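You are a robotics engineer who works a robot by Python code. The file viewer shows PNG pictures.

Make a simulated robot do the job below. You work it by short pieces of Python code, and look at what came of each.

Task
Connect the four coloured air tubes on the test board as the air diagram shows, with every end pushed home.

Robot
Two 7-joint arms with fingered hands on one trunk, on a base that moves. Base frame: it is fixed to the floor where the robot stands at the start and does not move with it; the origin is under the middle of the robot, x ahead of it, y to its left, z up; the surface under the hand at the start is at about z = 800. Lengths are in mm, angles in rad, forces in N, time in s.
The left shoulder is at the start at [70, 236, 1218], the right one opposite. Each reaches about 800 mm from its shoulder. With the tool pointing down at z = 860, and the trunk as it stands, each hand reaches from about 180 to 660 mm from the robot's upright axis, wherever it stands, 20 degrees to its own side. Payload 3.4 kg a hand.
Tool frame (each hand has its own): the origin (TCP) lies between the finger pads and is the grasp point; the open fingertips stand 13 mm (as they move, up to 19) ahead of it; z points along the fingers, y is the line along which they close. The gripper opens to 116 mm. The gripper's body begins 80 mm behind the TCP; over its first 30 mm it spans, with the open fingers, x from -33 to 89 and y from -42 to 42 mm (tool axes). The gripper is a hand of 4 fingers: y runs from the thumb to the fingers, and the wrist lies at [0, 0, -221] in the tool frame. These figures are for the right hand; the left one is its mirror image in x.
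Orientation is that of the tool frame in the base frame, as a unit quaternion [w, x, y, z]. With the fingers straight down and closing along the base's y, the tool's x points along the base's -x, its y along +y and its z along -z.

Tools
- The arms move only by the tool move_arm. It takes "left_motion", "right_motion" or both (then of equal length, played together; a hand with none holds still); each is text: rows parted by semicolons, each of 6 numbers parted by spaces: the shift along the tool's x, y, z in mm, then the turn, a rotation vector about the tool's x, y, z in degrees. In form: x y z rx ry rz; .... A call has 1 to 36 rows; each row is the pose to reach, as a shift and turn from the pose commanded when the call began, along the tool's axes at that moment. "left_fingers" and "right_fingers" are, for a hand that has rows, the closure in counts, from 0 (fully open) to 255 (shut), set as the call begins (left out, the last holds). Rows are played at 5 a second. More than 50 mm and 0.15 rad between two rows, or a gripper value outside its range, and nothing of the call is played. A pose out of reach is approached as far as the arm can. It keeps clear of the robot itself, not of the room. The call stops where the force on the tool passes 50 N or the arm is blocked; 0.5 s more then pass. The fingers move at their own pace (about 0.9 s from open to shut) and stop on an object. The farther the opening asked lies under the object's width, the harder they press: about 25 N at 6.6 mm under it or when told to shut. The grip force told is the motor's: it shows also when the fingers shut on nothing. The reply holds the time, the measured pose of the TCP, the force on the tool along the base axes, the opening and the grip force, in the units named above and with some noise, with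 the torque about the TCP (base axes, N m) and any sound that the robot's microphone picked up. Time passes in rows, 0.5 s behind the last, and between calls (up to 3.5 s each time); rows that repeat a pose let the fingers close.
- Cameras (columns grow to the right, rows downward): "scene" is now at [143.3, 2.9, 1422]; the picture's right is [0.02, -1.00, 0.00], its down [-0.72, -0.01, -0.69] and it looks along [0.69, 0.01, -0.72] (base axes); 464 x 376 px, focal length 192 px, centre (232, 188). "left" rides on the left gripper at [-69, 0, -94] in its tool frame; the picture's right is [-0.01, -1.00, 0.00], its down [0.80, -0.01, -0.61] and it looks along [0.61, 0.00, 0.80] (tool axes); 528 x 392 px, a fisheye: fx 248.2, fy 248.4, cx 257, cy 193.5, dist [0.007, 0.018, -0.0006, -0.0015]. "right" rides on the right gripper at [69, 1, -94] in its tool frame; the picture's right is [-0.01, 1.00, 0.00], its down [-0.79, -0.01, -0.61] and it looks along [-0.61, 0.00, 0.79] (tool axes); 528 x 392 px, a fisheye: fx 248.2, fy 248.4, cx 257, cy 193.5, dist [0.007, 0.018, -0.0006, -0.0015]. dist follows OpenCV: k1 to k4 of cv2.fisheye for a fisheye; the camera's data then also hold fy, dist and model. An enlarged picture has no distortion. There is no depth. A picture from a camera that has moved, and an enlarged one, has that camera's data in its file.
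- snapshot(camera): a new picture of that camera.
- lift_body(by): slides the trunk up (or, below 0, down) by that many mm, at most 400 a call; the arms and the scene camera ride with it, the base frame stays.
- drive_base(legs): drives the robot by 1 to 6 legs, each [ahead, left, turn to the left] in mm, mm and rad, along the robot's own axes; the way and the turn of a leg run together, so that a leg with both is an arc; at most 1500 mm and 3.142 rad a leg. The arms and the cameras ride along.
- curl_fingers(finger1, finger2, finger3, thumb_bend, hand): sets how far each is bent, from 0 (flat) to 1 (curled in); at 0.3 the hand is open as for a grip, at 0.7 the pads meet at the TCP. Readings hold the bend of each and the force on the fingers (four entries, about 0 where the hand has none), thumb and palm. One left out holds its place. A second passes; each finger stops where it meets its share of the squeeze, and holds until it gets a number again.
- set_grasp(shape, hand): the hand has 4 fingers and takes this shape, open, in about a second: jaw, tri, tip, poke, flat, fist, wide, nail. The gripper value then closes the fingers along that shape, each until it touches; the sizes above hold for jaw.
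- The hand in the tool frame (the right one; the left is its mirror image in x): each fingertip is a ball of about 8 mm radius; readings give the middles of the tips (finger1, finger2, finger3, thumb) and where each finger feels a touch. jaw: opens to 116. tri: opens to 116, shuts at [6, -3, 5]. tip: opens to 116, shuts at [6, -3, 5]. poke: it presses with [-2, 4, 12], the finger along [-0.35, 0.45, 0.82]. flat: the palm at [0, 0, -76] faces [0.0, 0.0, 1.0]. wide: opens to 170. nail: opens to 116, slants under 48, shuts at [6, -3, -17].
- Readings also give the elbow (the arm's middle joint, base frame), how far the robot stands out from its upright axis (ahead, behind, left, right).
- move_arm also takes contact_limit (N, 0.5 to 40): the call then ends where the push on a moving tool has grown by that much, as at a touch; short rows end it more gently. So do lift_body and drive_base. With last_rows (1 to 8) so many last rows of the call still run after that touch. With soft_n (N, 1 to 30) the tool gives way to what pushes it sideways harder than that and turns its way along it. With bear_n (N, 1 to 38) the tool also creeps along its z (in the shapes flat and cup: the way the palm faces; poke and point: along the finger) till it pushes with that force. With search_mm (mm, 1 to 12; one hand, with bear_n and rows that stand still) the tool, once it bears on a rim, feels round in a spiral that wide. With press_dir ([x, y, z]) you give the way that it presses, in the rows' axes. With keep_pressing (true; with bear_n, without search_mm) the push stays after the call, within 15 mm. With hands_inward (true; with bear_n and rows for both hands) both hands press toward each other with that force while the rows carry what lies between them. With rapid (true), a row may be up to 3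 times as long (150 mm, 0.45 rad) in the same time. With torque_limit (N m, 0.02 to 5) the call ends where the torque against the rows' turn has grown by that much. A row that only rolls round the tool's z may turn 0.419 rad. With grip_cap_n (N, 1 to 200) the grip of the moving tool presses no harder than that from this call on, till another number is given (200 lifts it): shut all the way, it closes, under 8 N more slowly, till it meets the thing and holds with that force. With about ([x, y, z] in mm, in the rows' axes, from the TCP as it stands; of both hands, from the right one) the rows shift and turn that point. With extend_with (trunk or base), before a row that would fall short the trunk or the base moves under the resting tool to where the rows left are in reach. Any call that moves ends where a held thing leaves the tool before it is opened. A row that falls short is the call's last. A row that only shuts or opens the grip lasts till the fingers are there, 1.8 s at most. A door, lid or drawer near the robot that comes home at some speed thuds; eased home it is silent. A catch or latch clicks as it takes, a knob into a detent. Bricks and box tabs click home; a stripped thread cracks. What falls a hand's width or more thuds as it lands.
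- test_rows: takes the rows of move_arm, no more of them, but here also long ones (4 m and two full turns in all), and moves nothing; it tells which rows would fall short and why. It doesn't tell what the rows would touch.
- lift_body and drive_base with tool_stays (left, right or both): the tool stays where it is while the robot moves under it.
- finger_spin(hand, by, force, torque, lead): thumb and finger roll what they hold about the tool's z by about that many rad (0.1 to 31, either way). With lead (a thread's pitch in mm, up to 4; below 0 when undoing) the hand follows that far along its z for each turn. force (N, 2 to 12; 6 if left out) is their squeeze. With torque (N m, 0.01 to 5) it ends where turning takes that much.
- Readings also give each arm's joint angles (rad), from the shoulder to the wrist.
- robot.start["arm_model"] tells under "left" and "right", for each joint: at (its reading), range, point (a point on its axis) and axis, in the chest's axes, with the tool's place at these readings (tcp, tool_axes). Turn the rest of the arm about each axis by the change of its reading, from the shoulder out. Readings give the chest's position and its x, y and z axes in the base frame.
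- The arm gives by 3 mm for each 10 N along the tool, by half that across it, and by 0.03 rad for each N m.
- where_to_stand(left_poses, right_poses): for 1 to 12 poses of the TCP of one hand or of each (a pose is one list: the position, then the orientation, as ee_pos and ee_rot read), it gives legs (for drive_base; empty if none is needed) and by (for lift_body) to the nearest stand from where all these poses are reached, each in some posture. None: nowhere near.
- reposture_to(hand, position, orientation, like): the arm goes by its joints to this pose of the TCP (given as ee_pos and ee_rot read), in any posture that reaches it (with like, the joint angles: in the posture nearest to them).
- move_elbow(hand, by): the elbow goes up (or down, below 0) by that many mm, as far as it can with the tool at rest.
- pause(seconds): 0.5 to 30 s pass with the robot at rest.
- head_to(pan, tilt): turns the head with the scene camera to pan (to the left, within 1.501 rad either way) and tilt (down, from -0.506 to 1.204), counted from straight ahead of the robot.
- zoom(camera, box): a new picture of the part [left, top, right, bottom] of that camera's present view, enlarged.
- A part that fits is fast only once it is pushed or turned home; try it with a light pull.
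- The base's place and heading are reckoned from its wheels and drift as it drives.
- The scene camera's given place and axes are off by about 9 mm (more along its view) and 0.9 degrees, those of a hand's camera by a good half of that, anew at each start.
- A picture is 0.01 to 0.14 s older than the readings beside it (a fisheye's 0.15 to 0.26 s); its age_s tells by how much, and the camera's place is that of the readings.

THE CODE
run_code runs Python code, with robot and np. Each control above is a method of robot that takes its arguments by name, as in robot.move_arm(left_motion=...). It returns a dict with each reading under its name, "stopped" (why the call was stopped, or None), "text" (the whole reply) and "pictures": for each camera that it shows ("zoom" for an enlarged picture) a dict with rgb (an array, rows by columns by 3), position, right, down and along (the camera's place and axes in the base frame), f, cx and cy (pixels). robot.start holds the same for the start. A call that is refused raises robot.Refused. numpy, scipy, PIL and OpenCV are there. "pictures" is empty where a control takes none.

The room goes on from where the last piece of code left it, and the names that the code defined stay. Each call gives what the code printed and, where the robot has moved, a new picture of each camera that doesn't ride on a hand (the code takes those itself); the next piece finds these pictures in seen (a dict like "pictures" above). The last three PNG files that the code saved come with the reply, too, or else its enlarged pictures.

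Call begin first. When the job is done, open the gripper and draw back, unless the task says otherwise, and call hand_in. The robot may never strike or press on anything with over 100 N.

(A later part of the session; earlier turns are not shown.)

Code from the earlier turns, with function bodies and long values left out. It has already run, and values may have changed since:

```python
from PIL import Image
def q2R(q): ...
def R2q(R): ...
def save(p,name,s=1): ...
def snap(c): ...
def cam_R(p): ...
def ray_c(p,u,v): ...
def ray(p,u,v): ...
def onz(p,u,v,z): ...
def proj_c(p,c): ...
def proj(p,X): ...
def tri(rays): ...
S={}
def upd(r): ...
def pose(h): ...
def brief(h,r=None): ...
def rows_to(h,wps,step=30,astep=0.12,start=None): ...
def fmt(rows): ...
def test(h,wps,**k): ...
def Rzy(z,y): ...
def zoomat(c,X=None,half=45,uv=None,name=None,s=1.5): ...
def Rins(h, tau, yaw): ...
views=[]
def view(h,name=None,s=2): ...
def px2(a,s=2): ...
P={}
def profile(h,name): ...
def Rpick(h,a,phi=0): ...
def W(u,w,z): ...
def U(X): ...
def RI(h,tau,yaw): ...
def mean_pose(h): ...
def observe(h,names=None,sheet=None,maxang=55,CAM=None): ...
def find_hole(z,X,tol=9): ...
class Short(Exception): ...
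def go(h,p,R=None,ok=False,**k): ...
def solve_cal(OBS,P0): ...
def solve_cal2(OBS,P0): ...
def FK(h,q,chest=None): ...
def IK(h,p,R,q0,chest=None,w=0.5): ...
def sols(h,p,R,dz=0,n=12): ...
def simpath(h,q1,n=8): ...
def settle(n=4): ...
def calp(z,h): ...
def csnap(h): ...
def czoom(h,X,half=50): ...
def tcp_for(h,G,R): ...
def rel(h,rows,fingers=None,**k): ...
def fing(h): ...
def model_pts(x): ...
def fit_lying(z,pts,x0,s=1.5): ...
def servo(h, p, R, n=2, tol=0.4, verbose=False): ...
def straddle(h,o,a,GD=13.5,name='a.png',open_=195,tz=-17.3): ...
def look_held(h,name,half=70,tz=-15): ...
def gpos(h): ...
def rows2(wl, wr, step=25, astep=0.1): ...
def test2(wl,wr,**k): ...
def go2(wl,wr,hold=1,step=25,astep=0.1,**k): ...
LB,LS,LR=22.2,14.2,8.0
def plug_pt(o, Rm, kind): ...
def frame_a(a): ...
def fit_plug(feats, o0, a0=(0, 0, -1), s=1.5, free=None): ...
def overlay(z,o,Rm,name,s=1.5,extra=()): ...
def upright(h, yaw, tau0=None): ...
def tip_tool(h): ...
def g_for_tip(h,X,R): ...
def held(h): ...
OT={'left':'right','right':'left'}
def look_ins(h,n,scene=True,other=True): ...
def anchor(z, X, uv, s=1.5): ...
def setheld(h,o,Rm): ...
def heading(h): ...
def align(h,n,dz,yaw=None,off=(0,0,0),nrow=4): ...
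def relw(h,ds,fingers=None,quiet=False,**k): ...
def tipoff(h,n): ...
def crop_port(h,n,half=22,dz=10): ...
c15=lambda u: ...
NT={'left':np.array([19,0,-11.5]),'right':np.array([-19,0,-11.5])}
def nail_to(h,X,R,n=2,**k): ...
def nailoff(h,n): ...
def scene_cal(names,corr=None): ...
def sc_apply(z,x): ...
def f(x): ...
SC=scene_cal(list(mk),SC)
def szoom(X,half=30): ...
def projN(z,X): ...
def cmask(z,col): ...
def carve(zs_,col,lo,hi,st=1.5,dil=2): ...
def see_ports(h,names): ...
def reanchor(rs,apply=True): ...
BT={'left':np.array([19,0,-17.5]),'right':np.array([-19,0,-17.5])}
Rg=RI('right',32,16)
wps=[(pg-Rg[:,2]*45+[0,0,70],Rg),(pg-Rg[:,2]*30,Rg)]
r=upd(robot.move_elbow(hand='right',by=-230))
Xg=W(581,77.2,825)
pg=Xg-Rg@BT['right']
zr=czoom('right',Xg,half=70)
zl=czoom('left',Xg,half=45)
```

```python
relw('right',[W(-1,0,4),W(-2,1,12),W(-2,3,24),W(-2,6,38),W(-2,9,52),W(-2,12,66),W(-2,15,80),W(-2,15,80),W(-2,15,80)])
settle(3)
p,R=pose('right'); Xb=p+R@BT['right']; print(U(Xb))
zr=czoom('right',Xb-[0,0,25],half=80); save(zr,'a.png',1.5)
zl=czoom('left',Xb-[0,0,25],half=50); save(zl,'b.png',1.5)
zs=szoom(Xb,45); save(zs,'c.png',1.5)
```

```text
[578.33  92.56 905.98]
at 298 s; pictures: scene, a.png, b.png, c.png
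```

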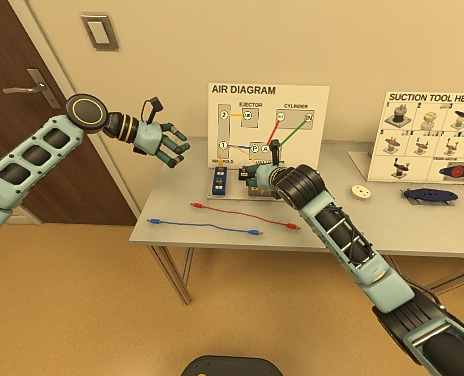

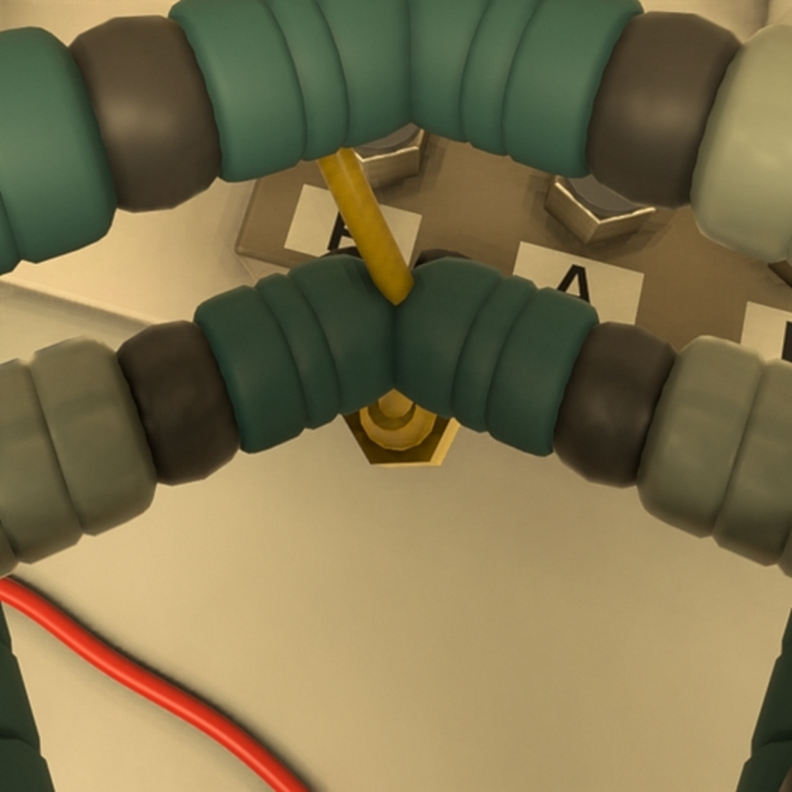

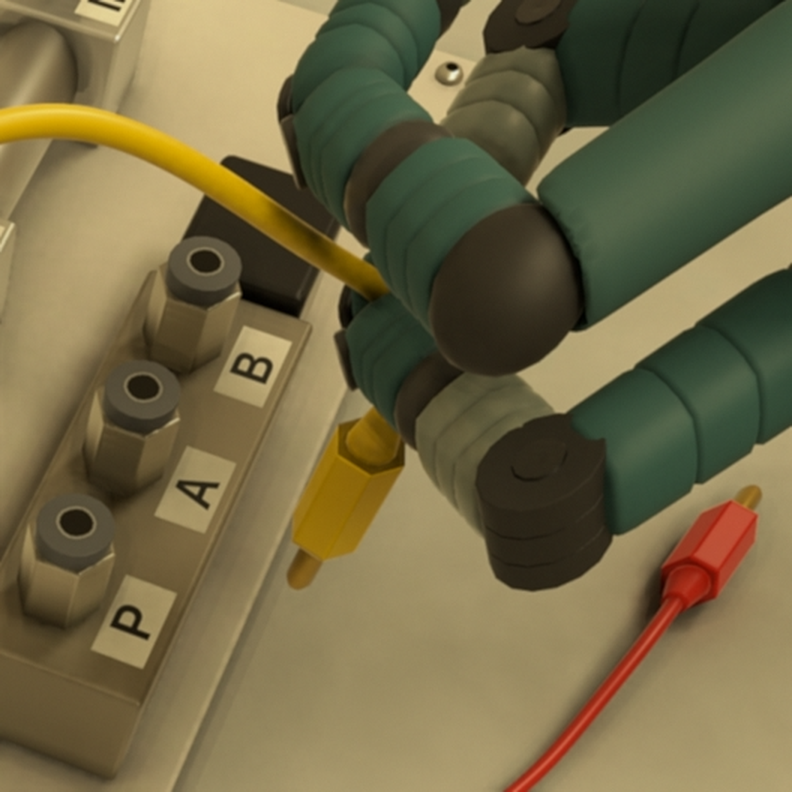

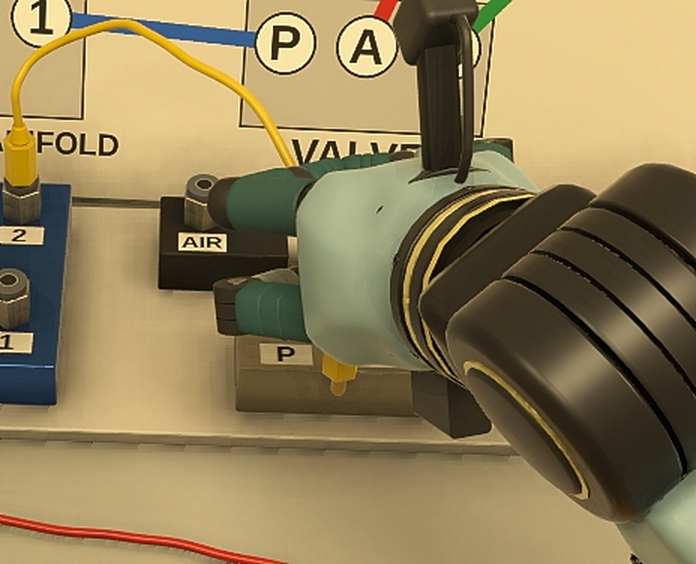

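```python
feats=[(zr,'rel',(395,405))]+[(zr,'r',u) for u in[(372,463),(440,463),(461,415)]]+[(zl,'tip',(298,582))]+[(zl,'r',u) for u in[(337,428),(336,452),(370,473),(404,465),(406,441)]]+[(zl,'f',u) for u in[(293,541),(324,560),(355,552)]]
o,Rm=fit_plug(feats,Xb-[0,0,48])
overlay(zr,o,Rm,'a.png');overlay(zl,o,Rm,'b.png'); setheld('right',o,Rm)
print('tip rel. pinch',U(o+Rm[:,2]*LS-Xb))
```

```text
fit res [4.2 0.7 5.5 3.2 0.7 2.9 1.6 2.1 1.  3.6 0.1 1.1 0.3] view off [0. 0. 0.] tip [574.76  89.9  845.8 ] axis [ 0.04 -0.   -1.  ] tilt 2.1
in tool [-60.48   1.34   2.89] [-0.83  0.01  0.56]
tip rel. pinch [ -3.57  -2.66 -60.17]
at 298 s; pictures: a.png, b.png
```

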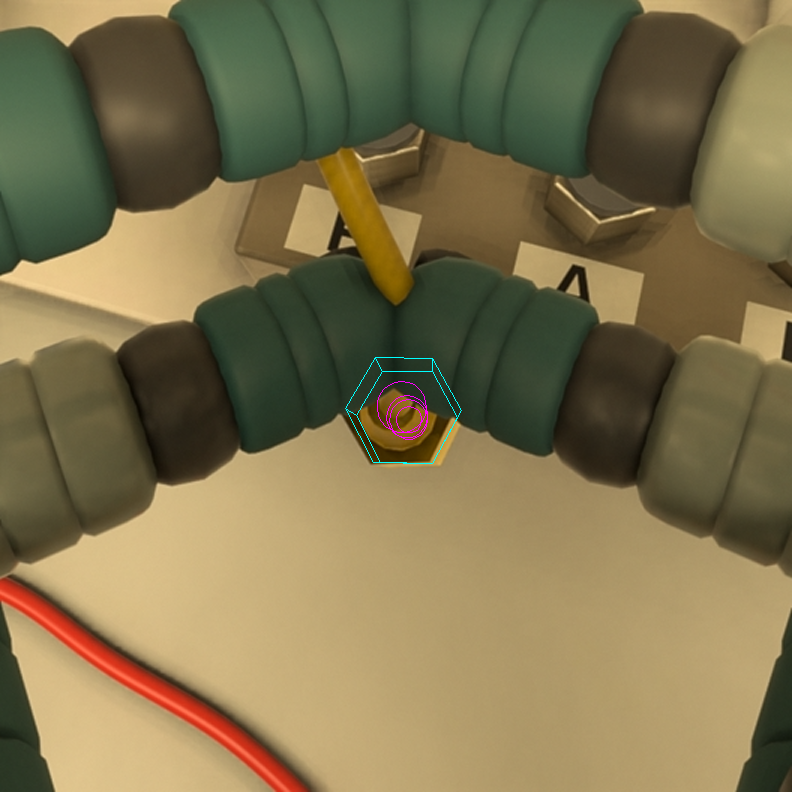

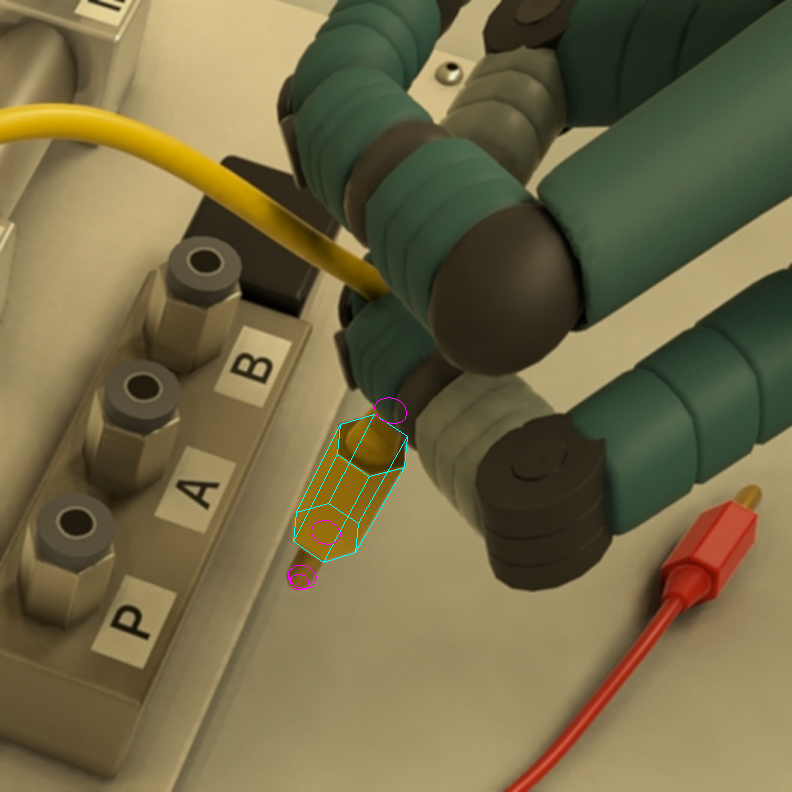

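```python
for a_,b_ in [((483,20),(198,206)),((638,25),(335,156)),((257,39),(36,271))]:
    print(U(tri([ray(views[1],*px2(a_)),ray(views[2],*px2(b_))])[0]))
print(U(tri([ray(views[1],*px2((219,181))),ray(views[0],*px2((331,181)))])[0]))
hang=o+Rm[:,2]*LS-Xb
wl=[(W(600,300,950),RI('left',15,-62))]
print(test('left',wl,step=30,astep=0.1))
go('left',*wl[0],fingers=120); print(S['left_joint angles'])
Rh=RI('right',24,22)
def tcp_hang(X,R): return X-hang-R@BT['right']
wr=[(tcp_hang(W(580,100,885),Rg),Rg),(tcp_hang(P['AIR']+W(-20,0,28),Rh),Rh),(tcp_hang(P['AIR']+W(0,0,12),Rh),Rh)]
print(test('right',wr,step=30,astep=0.1))
```

```text
[775.88  99.15 882.59]
[776.74  19.92 879.98]
[778.58 216.45 891.79]
[740.75 278.56 811.91]
every row is in reach
left fingertips at the last pose, as now bent (base frame): [[530.0, 446.0, 972.0], [522.0, 453.0, 935.0], [492.0, 427.0, 935.0], [499.0, 419.0, 972.0]]
left t 302.9 stop None p [517.5 424.8 948.1] z [ 0.63 -0.74 -0.26] y [ 0.76  0.65 -0.  ] F [-0.6, -0.8, -0.1] w 61.1 gf 0.1
[0.759, 0.88, -0.707, 1.569, 2.089, -0.782, 0.529]
every row is in reach
right fingertips at the last pose, as now bent (base frame): [[666.0, 302.0, 961.0], [652.0, 294.0, 927.0], [646.0, 303.0, 927.0], [661.0, 310.0, 961.0]]
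at 303 s; pictures: scene
```

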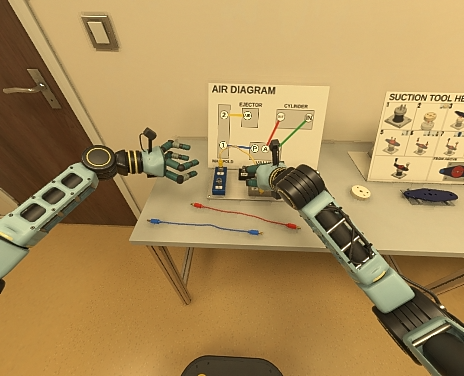

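```python
go('right',None,wps=wr,step=8,astep=0.04,contact_limit=5); print(S['right_joint angles'])
servo('right',*wr[-1],n=1)
def sethang(h):
    p,R=pose(h); tip=p+R@BT[h]+hang; Rm=frame_a([0,0,-1]); setheld(h,tip+[0,0,LS],Rm)
sethang('right')
V=look_ins('right','AIR')
```

```text
right t 312.9 stop None p [667.  312.3 936.1] z [ 0.75  0.52 -0.41] y [ 0.57 -0.82 -0.  ] F [-0.3, -0.1, -0.2] w 0.0 gf 25.7
[0.866, 0.096, -0.675, 1.323, 0.234, -0.857, 1.948]
in tool [-62.72   0.9   -2.64] [-0.91 -0.01  0.41]
tip-port (robot frame) [ 1.58  1.61 12.65]
at 317 s; pictures: scene, a.png, b.png, c.png
```

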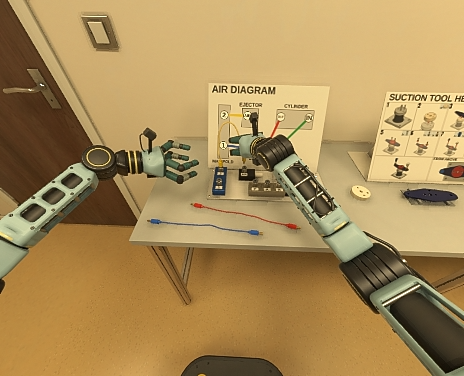

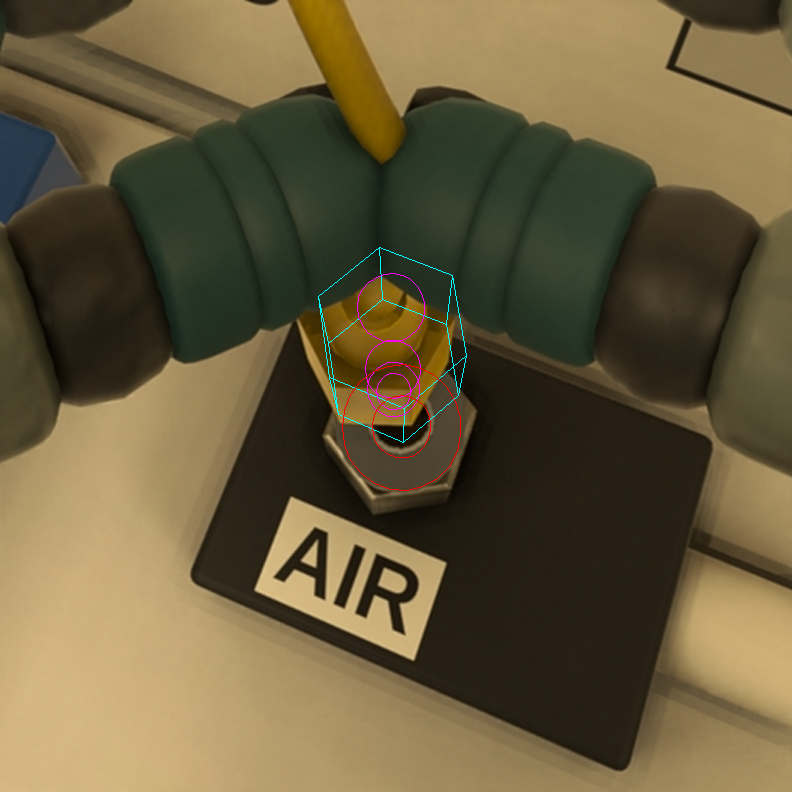

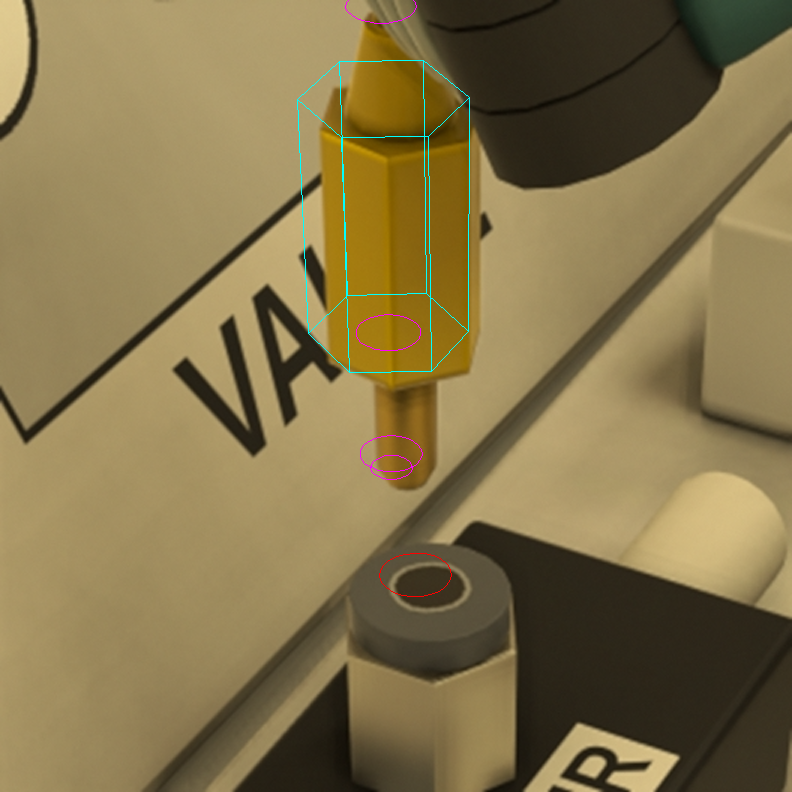

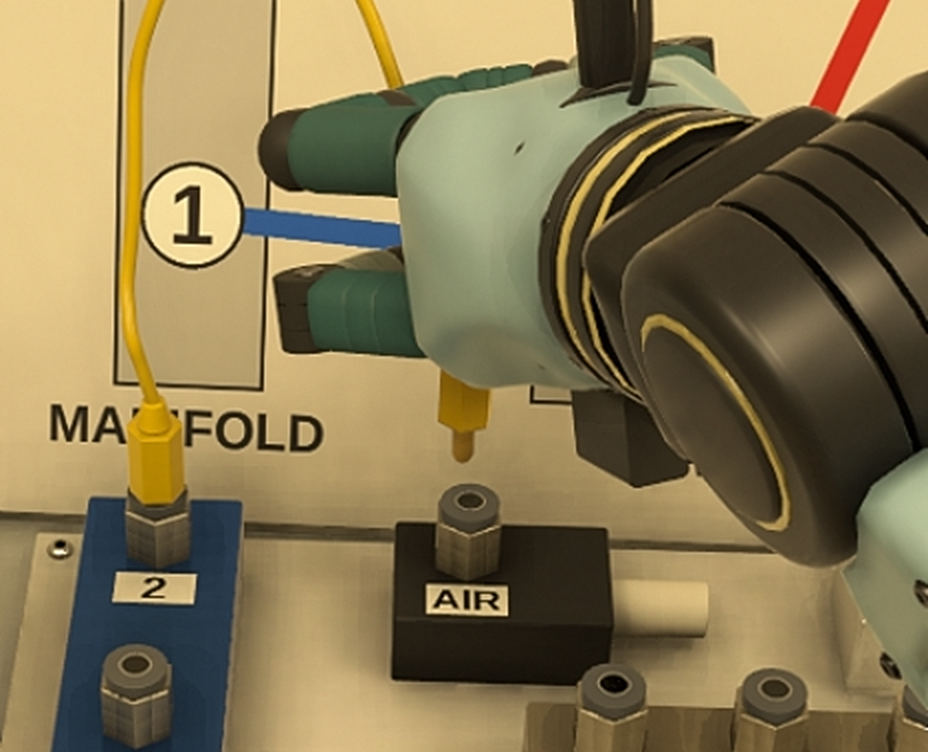

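```python
def tip_from(n,marks):
    # marks: (view, hole uv, tip uv, scale)
    rs=[ray(anchor(z,P[n],hu,s),*px2(tu,s)) for z,hu,tu,s in marks]
    X,e=tri(rs); print('tip-port',U(X-P[n]),'res',np.round(e,2)); return X
Xt=tip_from('AIR',[(V['oth'],(429,586),(407,479),1.5),(sc_apply(V['sc'],SC),(469,500),(462,457),2)])
za=anchor(V['own'],P['AIR'],(400,425)); zb=anchor(V['oth'],P['AIR'],(429,586))
feats=[(za,'r',u) for u in[(297,321),(337,388),(418,389),(456,323)]]+[(za,'f',u) for u in[(339,423),(412,425)]]+[(zb,'tip',(407,479))]+[(zb,'r',u) for u in[(322,130),(389,159),(468,139)]]+[(zb,'f',u) for u in[(329,364),(393,390),(469,370)]]
o,Rm=fit_plug(feats,Xt+[0,0,14]); print(U(o+Rm[:,2]*LS-P['AIR']))
```

```text
anchor shift [1.46 0.43 0.92]
anchor shift [ 0.2  -0.19  0.2 ]
tip-port [ 0.93  2.6  13.67] res [0.2 0.2]
anchor shift [-0.02 -0.19 -0.02]
anchor shift [1.46 0.43 0.92]
fit res [1.3 4.4 2.9 1.6 5.6 3.6 1.1 3.6 2.5 1.5 1.  0.7 1.4] view off [0. 0. 0.] tip [696.57 148.65 868.03] axis [-0.01 -0.   -1.  ] tilt 0.4
[ 0.91  2.82 13.41]
at 317 s; pictures: none, as the robot has not moved
```

```python
setheld('right',o,Rm)
def shift_tip(h,n,target,n_=2):
    p,R=pose(h); o,Rm=held(h); pn=p+(P[n]+np.array(target)-(o+Rm[:,2]*LS)); d=pn-p
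    k=int(max(1,np.ceil(np.linalg.norm(d)/3)))
    r=relw(h,[d*i/k for i in range(1,k+1)]+[d],contact_limit=4)
    if r['stopped']: settle(3); return
    servo(h,pn,R,n=n_,tol=0.5); print('now',tipoff(h,n))
shift_tip('right','AIR',[0,0,3])
def look2(h,n):
    o,Rm=held(h); a=czoom(OT[h],P[n]+[0,0,12],half=24); b=szoom(P[n]+[0,0,12],half=16)
    ia=overlay(a,o,Rm,None,s=1.5,extra=[(P[n],3.6)]); ib=overlay(b,None,None,None,s=1.5,extra=[(P[n],3.6)])
    Image.fromarray(ia).save('a.png'); Image.fromarray(ib).save('b.png'); return a,b
a_,b_=look2('right','AIR')
```

```text
in tool [-62.06  -0.43  -3.04] [-0.92 -0.01  0.4 ]
now [-0.62 -0.33  2.48]
at 324 s; pictures: scene, a.png, b.png
```

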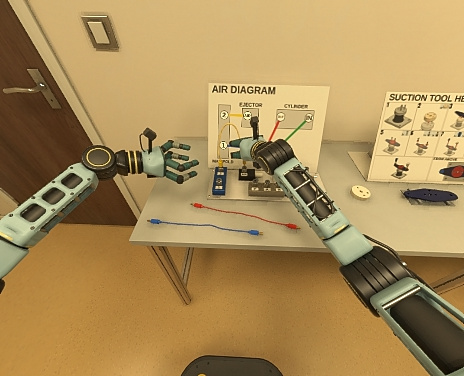

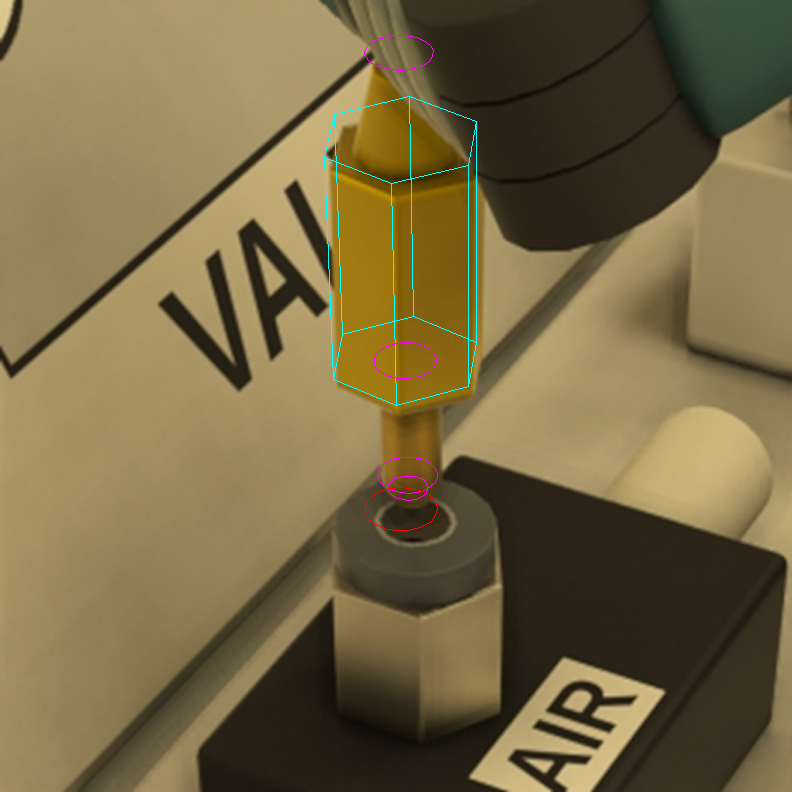

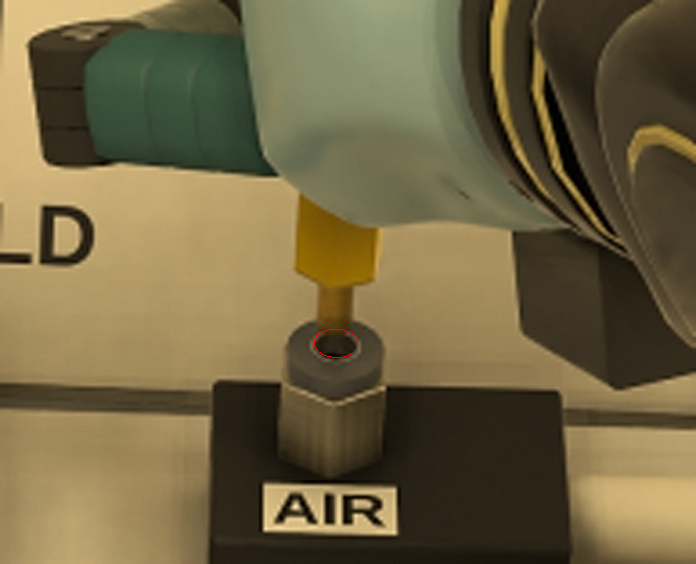

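```python
relw('right',[[0,0,-d] for d in np.arange(1,15,1.)],contact_limit=4)
settle(2); print(tipoff('right','AIR'),U(S['right_Fm']))
a_,b_=look2('right','AIR')
```

```text
[-0.57 -0.79 -9.9 ] [ 0.11 -0.08  1.27]
at 328 s; pictures: scene, a.png, b.png
```

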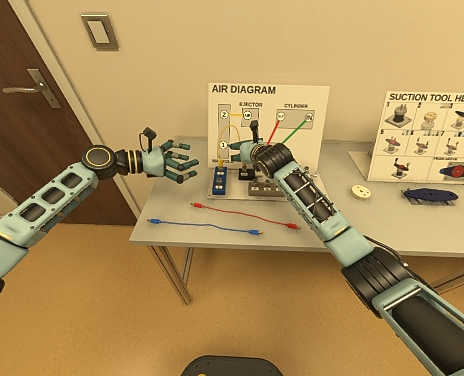

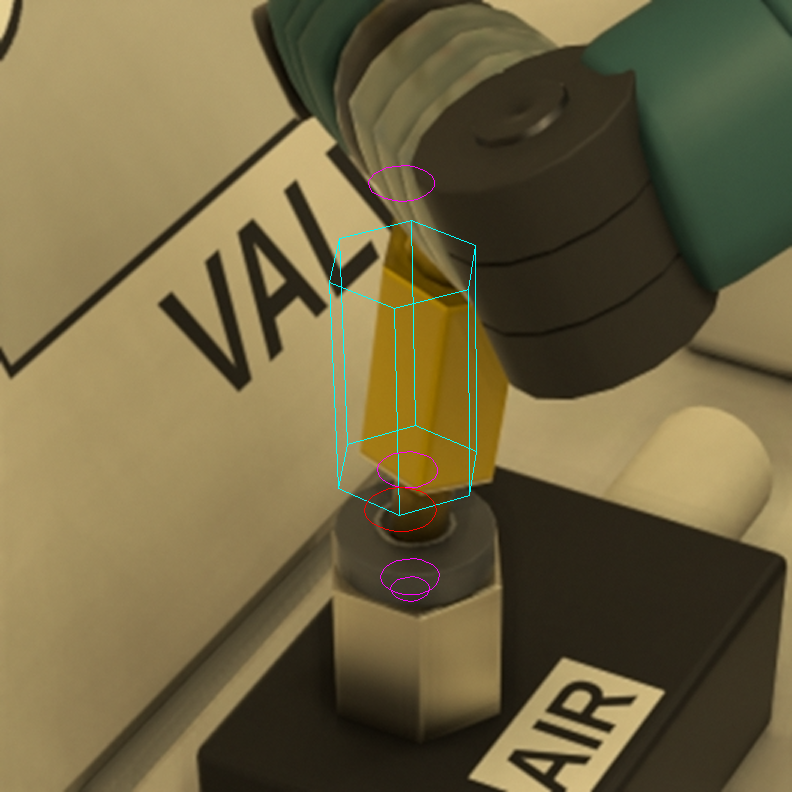

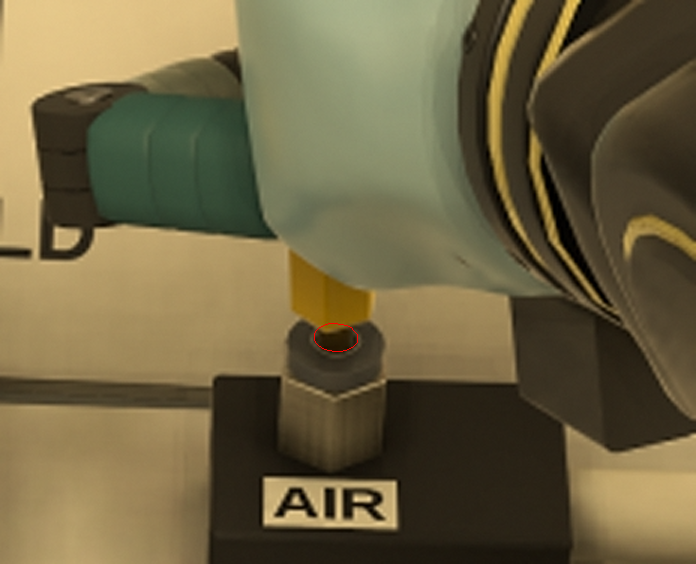

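```python
relw('right',[W(1.5,0,1),W(3,0,2),W(4.5,0,2),W(4.5,0,2)]); settle(1); print(tipoff('right','AIR'),U(S['right_Fm']))
t0=czoom('left',P['AIR']+[0,0,18],half=28)
rel('right',[[0]*6]*5,fingers=205); settle(2)
t1=czoom('left',P['AIR']+[0,0,18],half=28)
Image.fromarray(np.hstack([t0['rgb'],t1['rgb']]).astype(np.uint8)).save('a.png')
zr=czoom('right',P['AIR']+[0,0,25],half=60); save(zr,'b.png',1.5)
```

```text
[ 2.92 -1.03 -8.26] [ 0.06 -0.21  0.14]
right t 331.7 stop None p [672.8 310.9 915.9] z [ 0.75  0.51 -0.41] y [ 0.57 -0.82  0.01] F [-0.2, -0.4, 0.5] w 22.7 gf 0.0
at 333 s; pictures: scene, a.png, b.png
```

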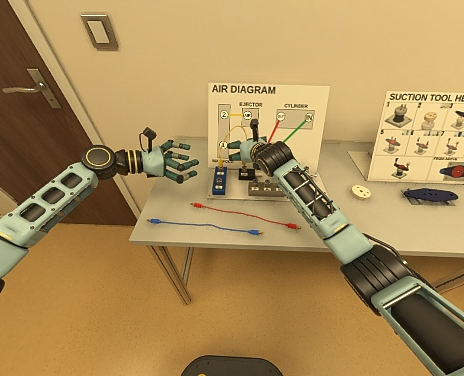

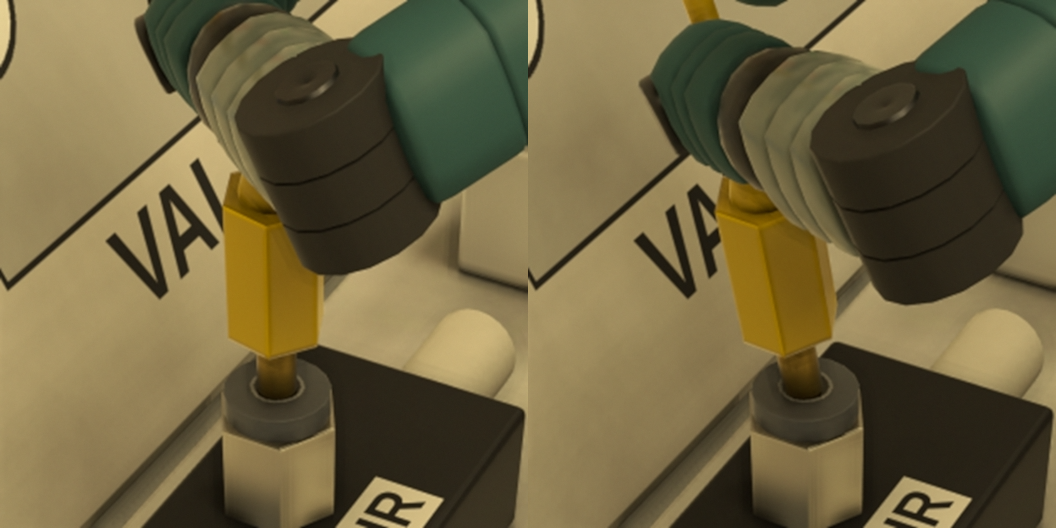

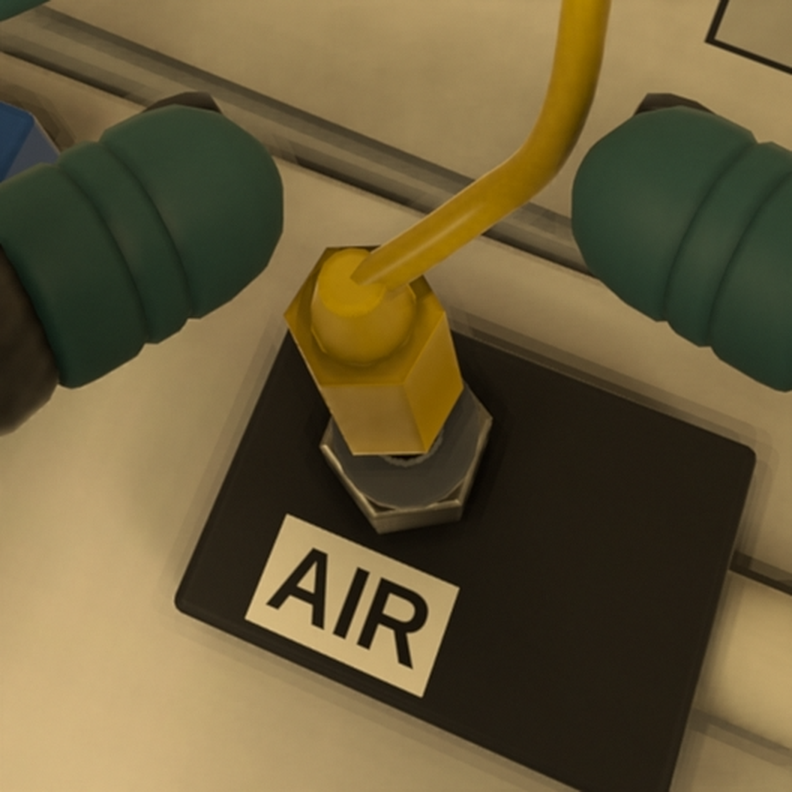

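```python
za=anchor(zr,P['AIR'],(408,432)); zb=anchor(t1,P['AIR'],c15((806,386)))
feats=[(za,'rel',(351,280))]+[(za,'r',u) for u in[(284,316),(326,386),(403,385),(446,313),(327,248)]]+[(za,'f',u) for u in[(352,455),(427,455),(464,390)]]+[(zb,'r',c15(u)) for u in[(718,208),(760,229)]]+[(zb,'f',c15(u)) for u in[(733,337),(778,357),(833,340)]]
o,Rm=fit_plug(feats,P['AIR']+[0,0,8]); cone=o-Rm[:,2]*(LB+6); print('gap',U(o-P['AIR']),'cone',U(cone-P['AIR']))
Rn=RI('right',16,22)
print(test('right',[(cone-Rn@NT['right'],Rn)],step=30,astep=0.1))
```

```text
anchor shift [1.31 1.45 0.28]
anchor shift [1.64 0.48 1.03]
fit res [2.  0.7 4.4 1.  0.4 0.3 1.  0.5 1.1 5.4 5.2 7.1 2.5 5.1] view off [0. 0. 0.] tip [696.3  146.27 852.1 ] axis [-0.08 -0.13 -0.99] tilt 8.6
gap [ 1.8   2.22 11.52] cone [ 4.09  5.75 39.41]
every row is in reach
right fingertips at the last pose, as now bent (base frame): [[666.0, 289.0, 932.0], [657.0, 283.0, 895.0], [635.0, 314.0, 895.0], [643.0, 321.0, 932.0]]
at 333 s; pictures: scene
```

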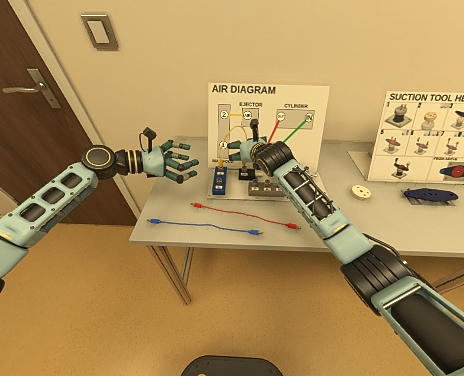

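```python
cone=cone-(za['position']-zr['position'])*0.7-[0,0,1]
nail_to('right',cone-Rn[:,2]*7+[0,0,1],Rn,n=1)
nail_to('right',cone,Rn,n=2); print(nailoff('right','AIR'))
t0=czoom('left',P['AIR']+[0,0,22],half=28); zr=czoom('right',P['AIR']+[0,0,30],half=60)
Image.fromarray(np.hstack([t0['rgb'],zr['rgb']]).astype(np.uint8)).save('a.png')
```

```text
[ 2.82  5.67 39.61]
at 345 s; pictures: scene, a.png
```

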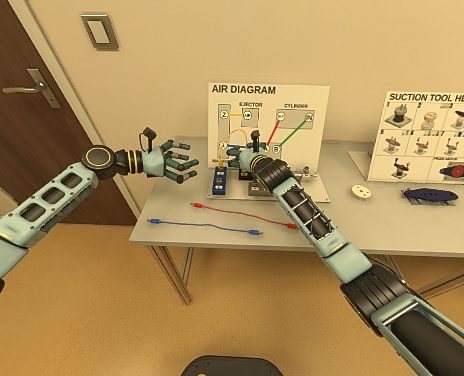

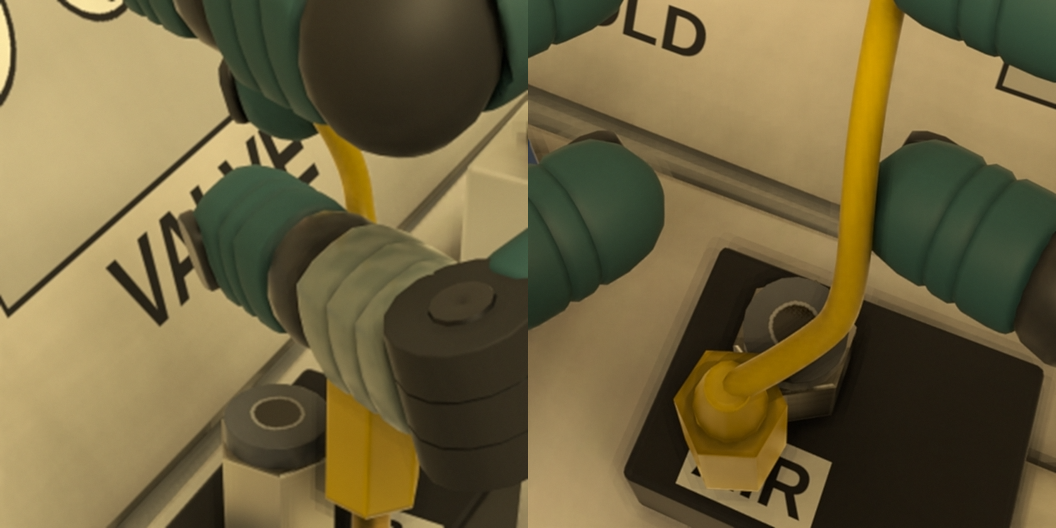

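```python
X=P['AIR']+W(-18,0,5)
zl=czoom('left',X+[0,0,10],half=50); save(zl,'a.png',1.5)
zr=czoom('right',X+[0,0,30],half=110); save(zr,'b.png',1.5)
zs=szoom(X+[0,0,30],45); save(zs,'c.png',2)
```

```text
at 345 s; pictures: a.png, b.png, c.png
```

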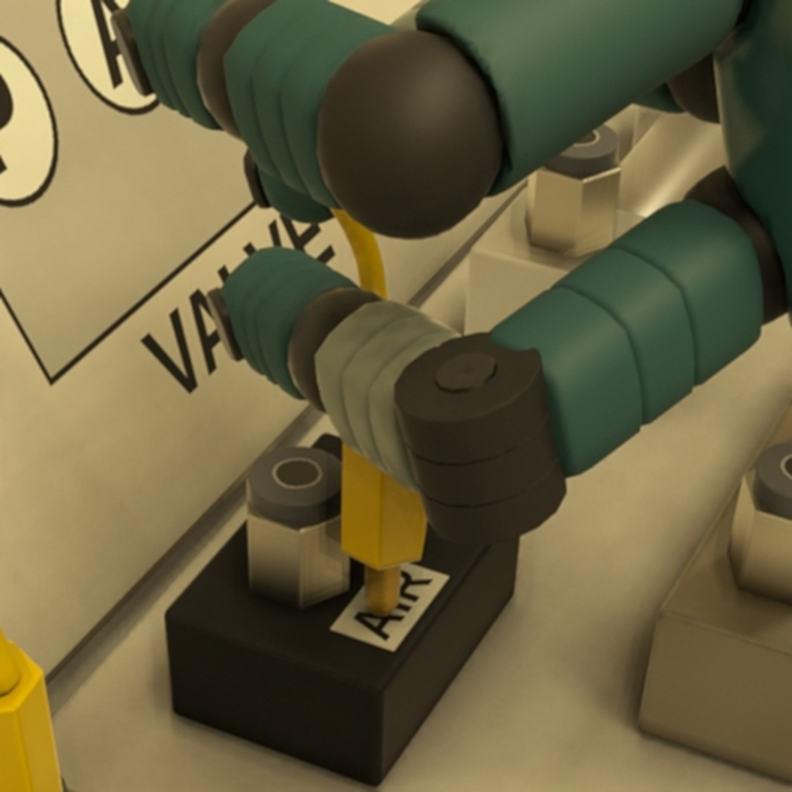

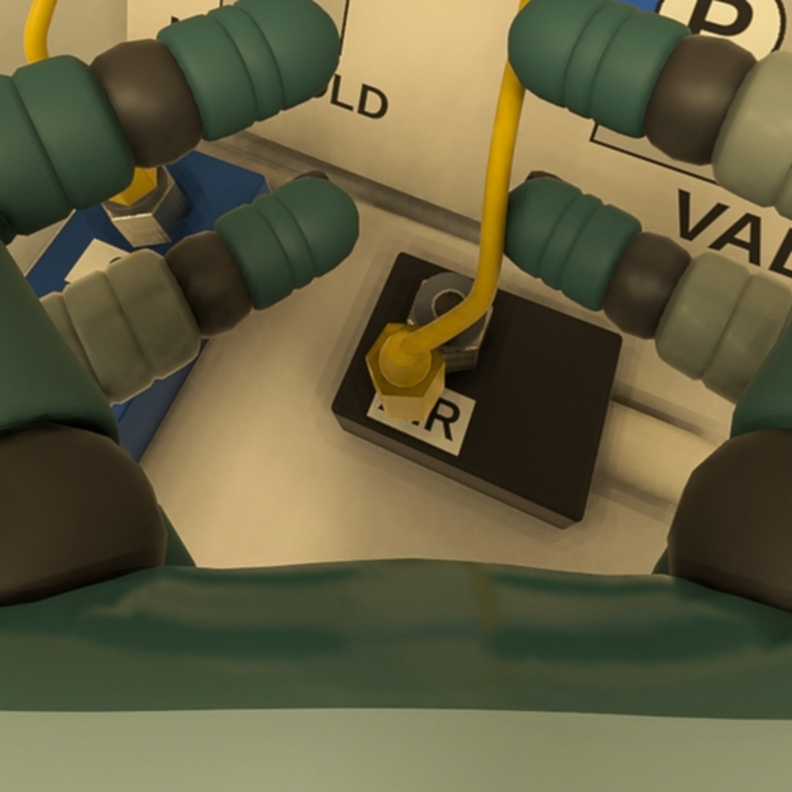

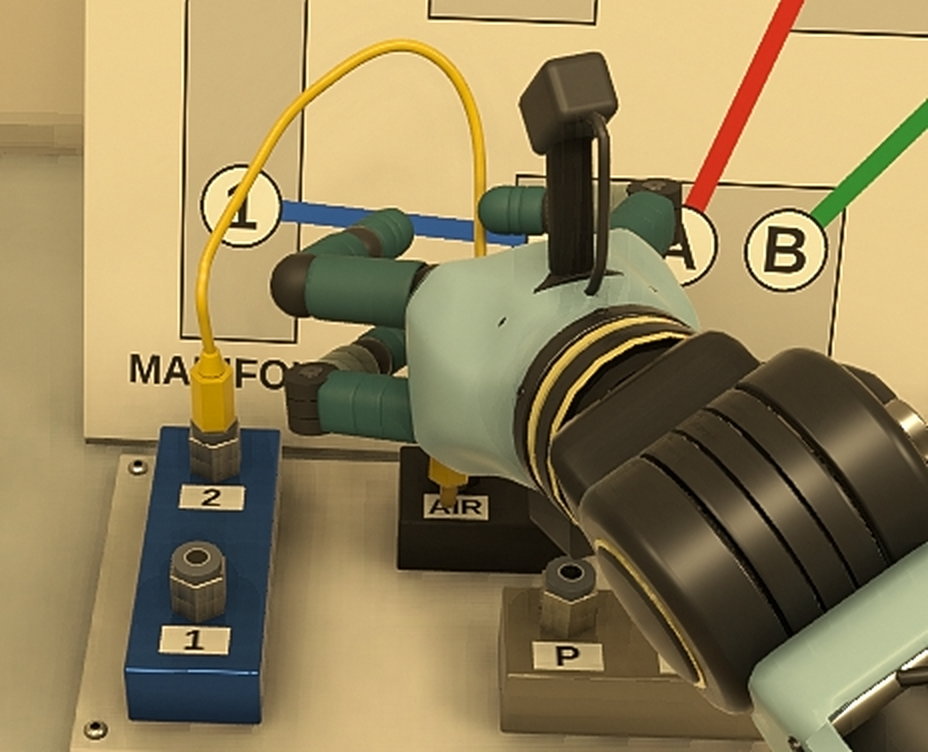

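```python
zb=anchor(zl,P['AIR'],(296,473))
feats=[(zr,'rel',(402,349))]+[(zr,'r',u) for u in[(367,358),(381,394),(424,396),(445,364),(387,324)]]+[(zr,'f',u) for u in[(391,420),(428,421)]]+[(zb,'tip',(382,608))]+[(zb,'f',u) for u in[(343,550),(378,569),(421,561)]]
o,Rm=fit_plug(feats,X,free=zb); cone=o-Rm[:,2]*(LB+5.5); print('front',U(o-P['AIR']),'cone',U(cone),U(cone-P['AIR']))
overlay(zr,o,Rm,'a.png');overlay(zb,o,Rm,'b.png');
p,R=pose('right'); print('cone in tool',R.T@(cone-p))
```

```text
anchor shift [1.43 0.29 1.03]
fit res [0.5 0.6 1.  1.4 1.2 1.3 0.7 0.7 0.5 0.6 0.7 0.9] view off [-0.14 -0.03 -0.05] tip [678.97 146.33 833.73] axis [ 0.01 -0.02 -1.  ] tilt 1.4
front [-16.87   0.81  -6.7 ] cone [678.45 147.24 875.61] [-17.21   1.41  20.99]
cone in tool [-42.46  -3.74 -25.7 ]
at 345 s; pictures: a.png, b.png
```

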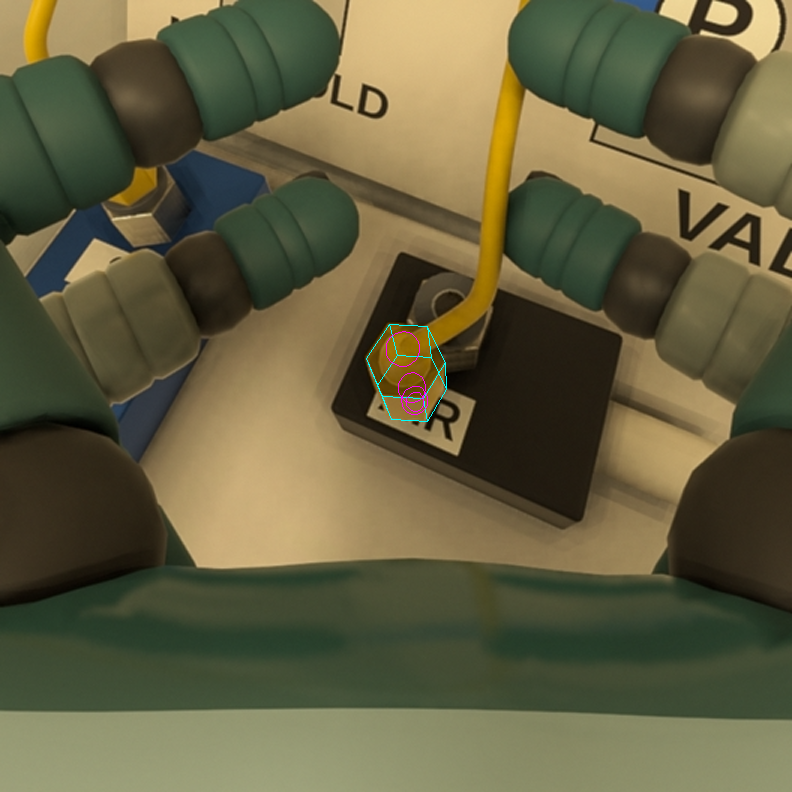

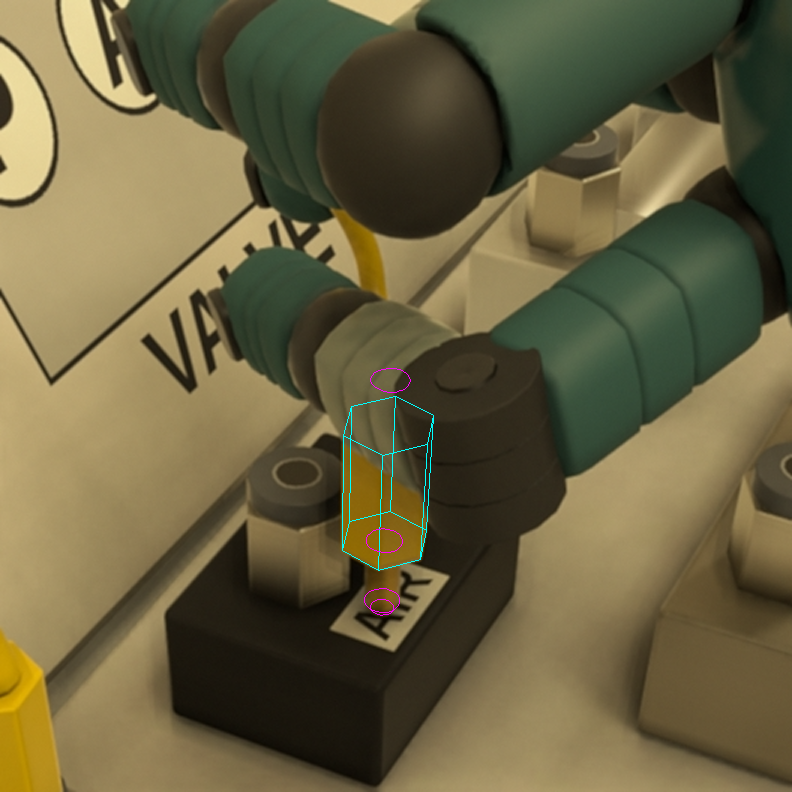

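```python
rel('right',[[0]*6]*3,fingers=185)
Rn=RI('right',16,22)
tgt=cone+Rn[:,2]*2.5
nail_to('right',tgt+[0,0,10],Rn,n=0)
nail_to('right',tgt,Rn,n=1)
zl=czoom('left',X+[0,0,10],half=40); save(zl,'a.png',1.5)
zr=czoom('right',cone,half=70); overlay(zr,o,Rm,'b.png');
```

```text
right t 346.0 stop None p [661.3 311.  909.2] z [ 0.79  0.55 -0.28] y [ 0.57 -0.82  0.  ] F [-0.1, 0.7, 0.1] w 32.3 gf 0.0
at 354 s; pictures: scene, a.png, b.png
```

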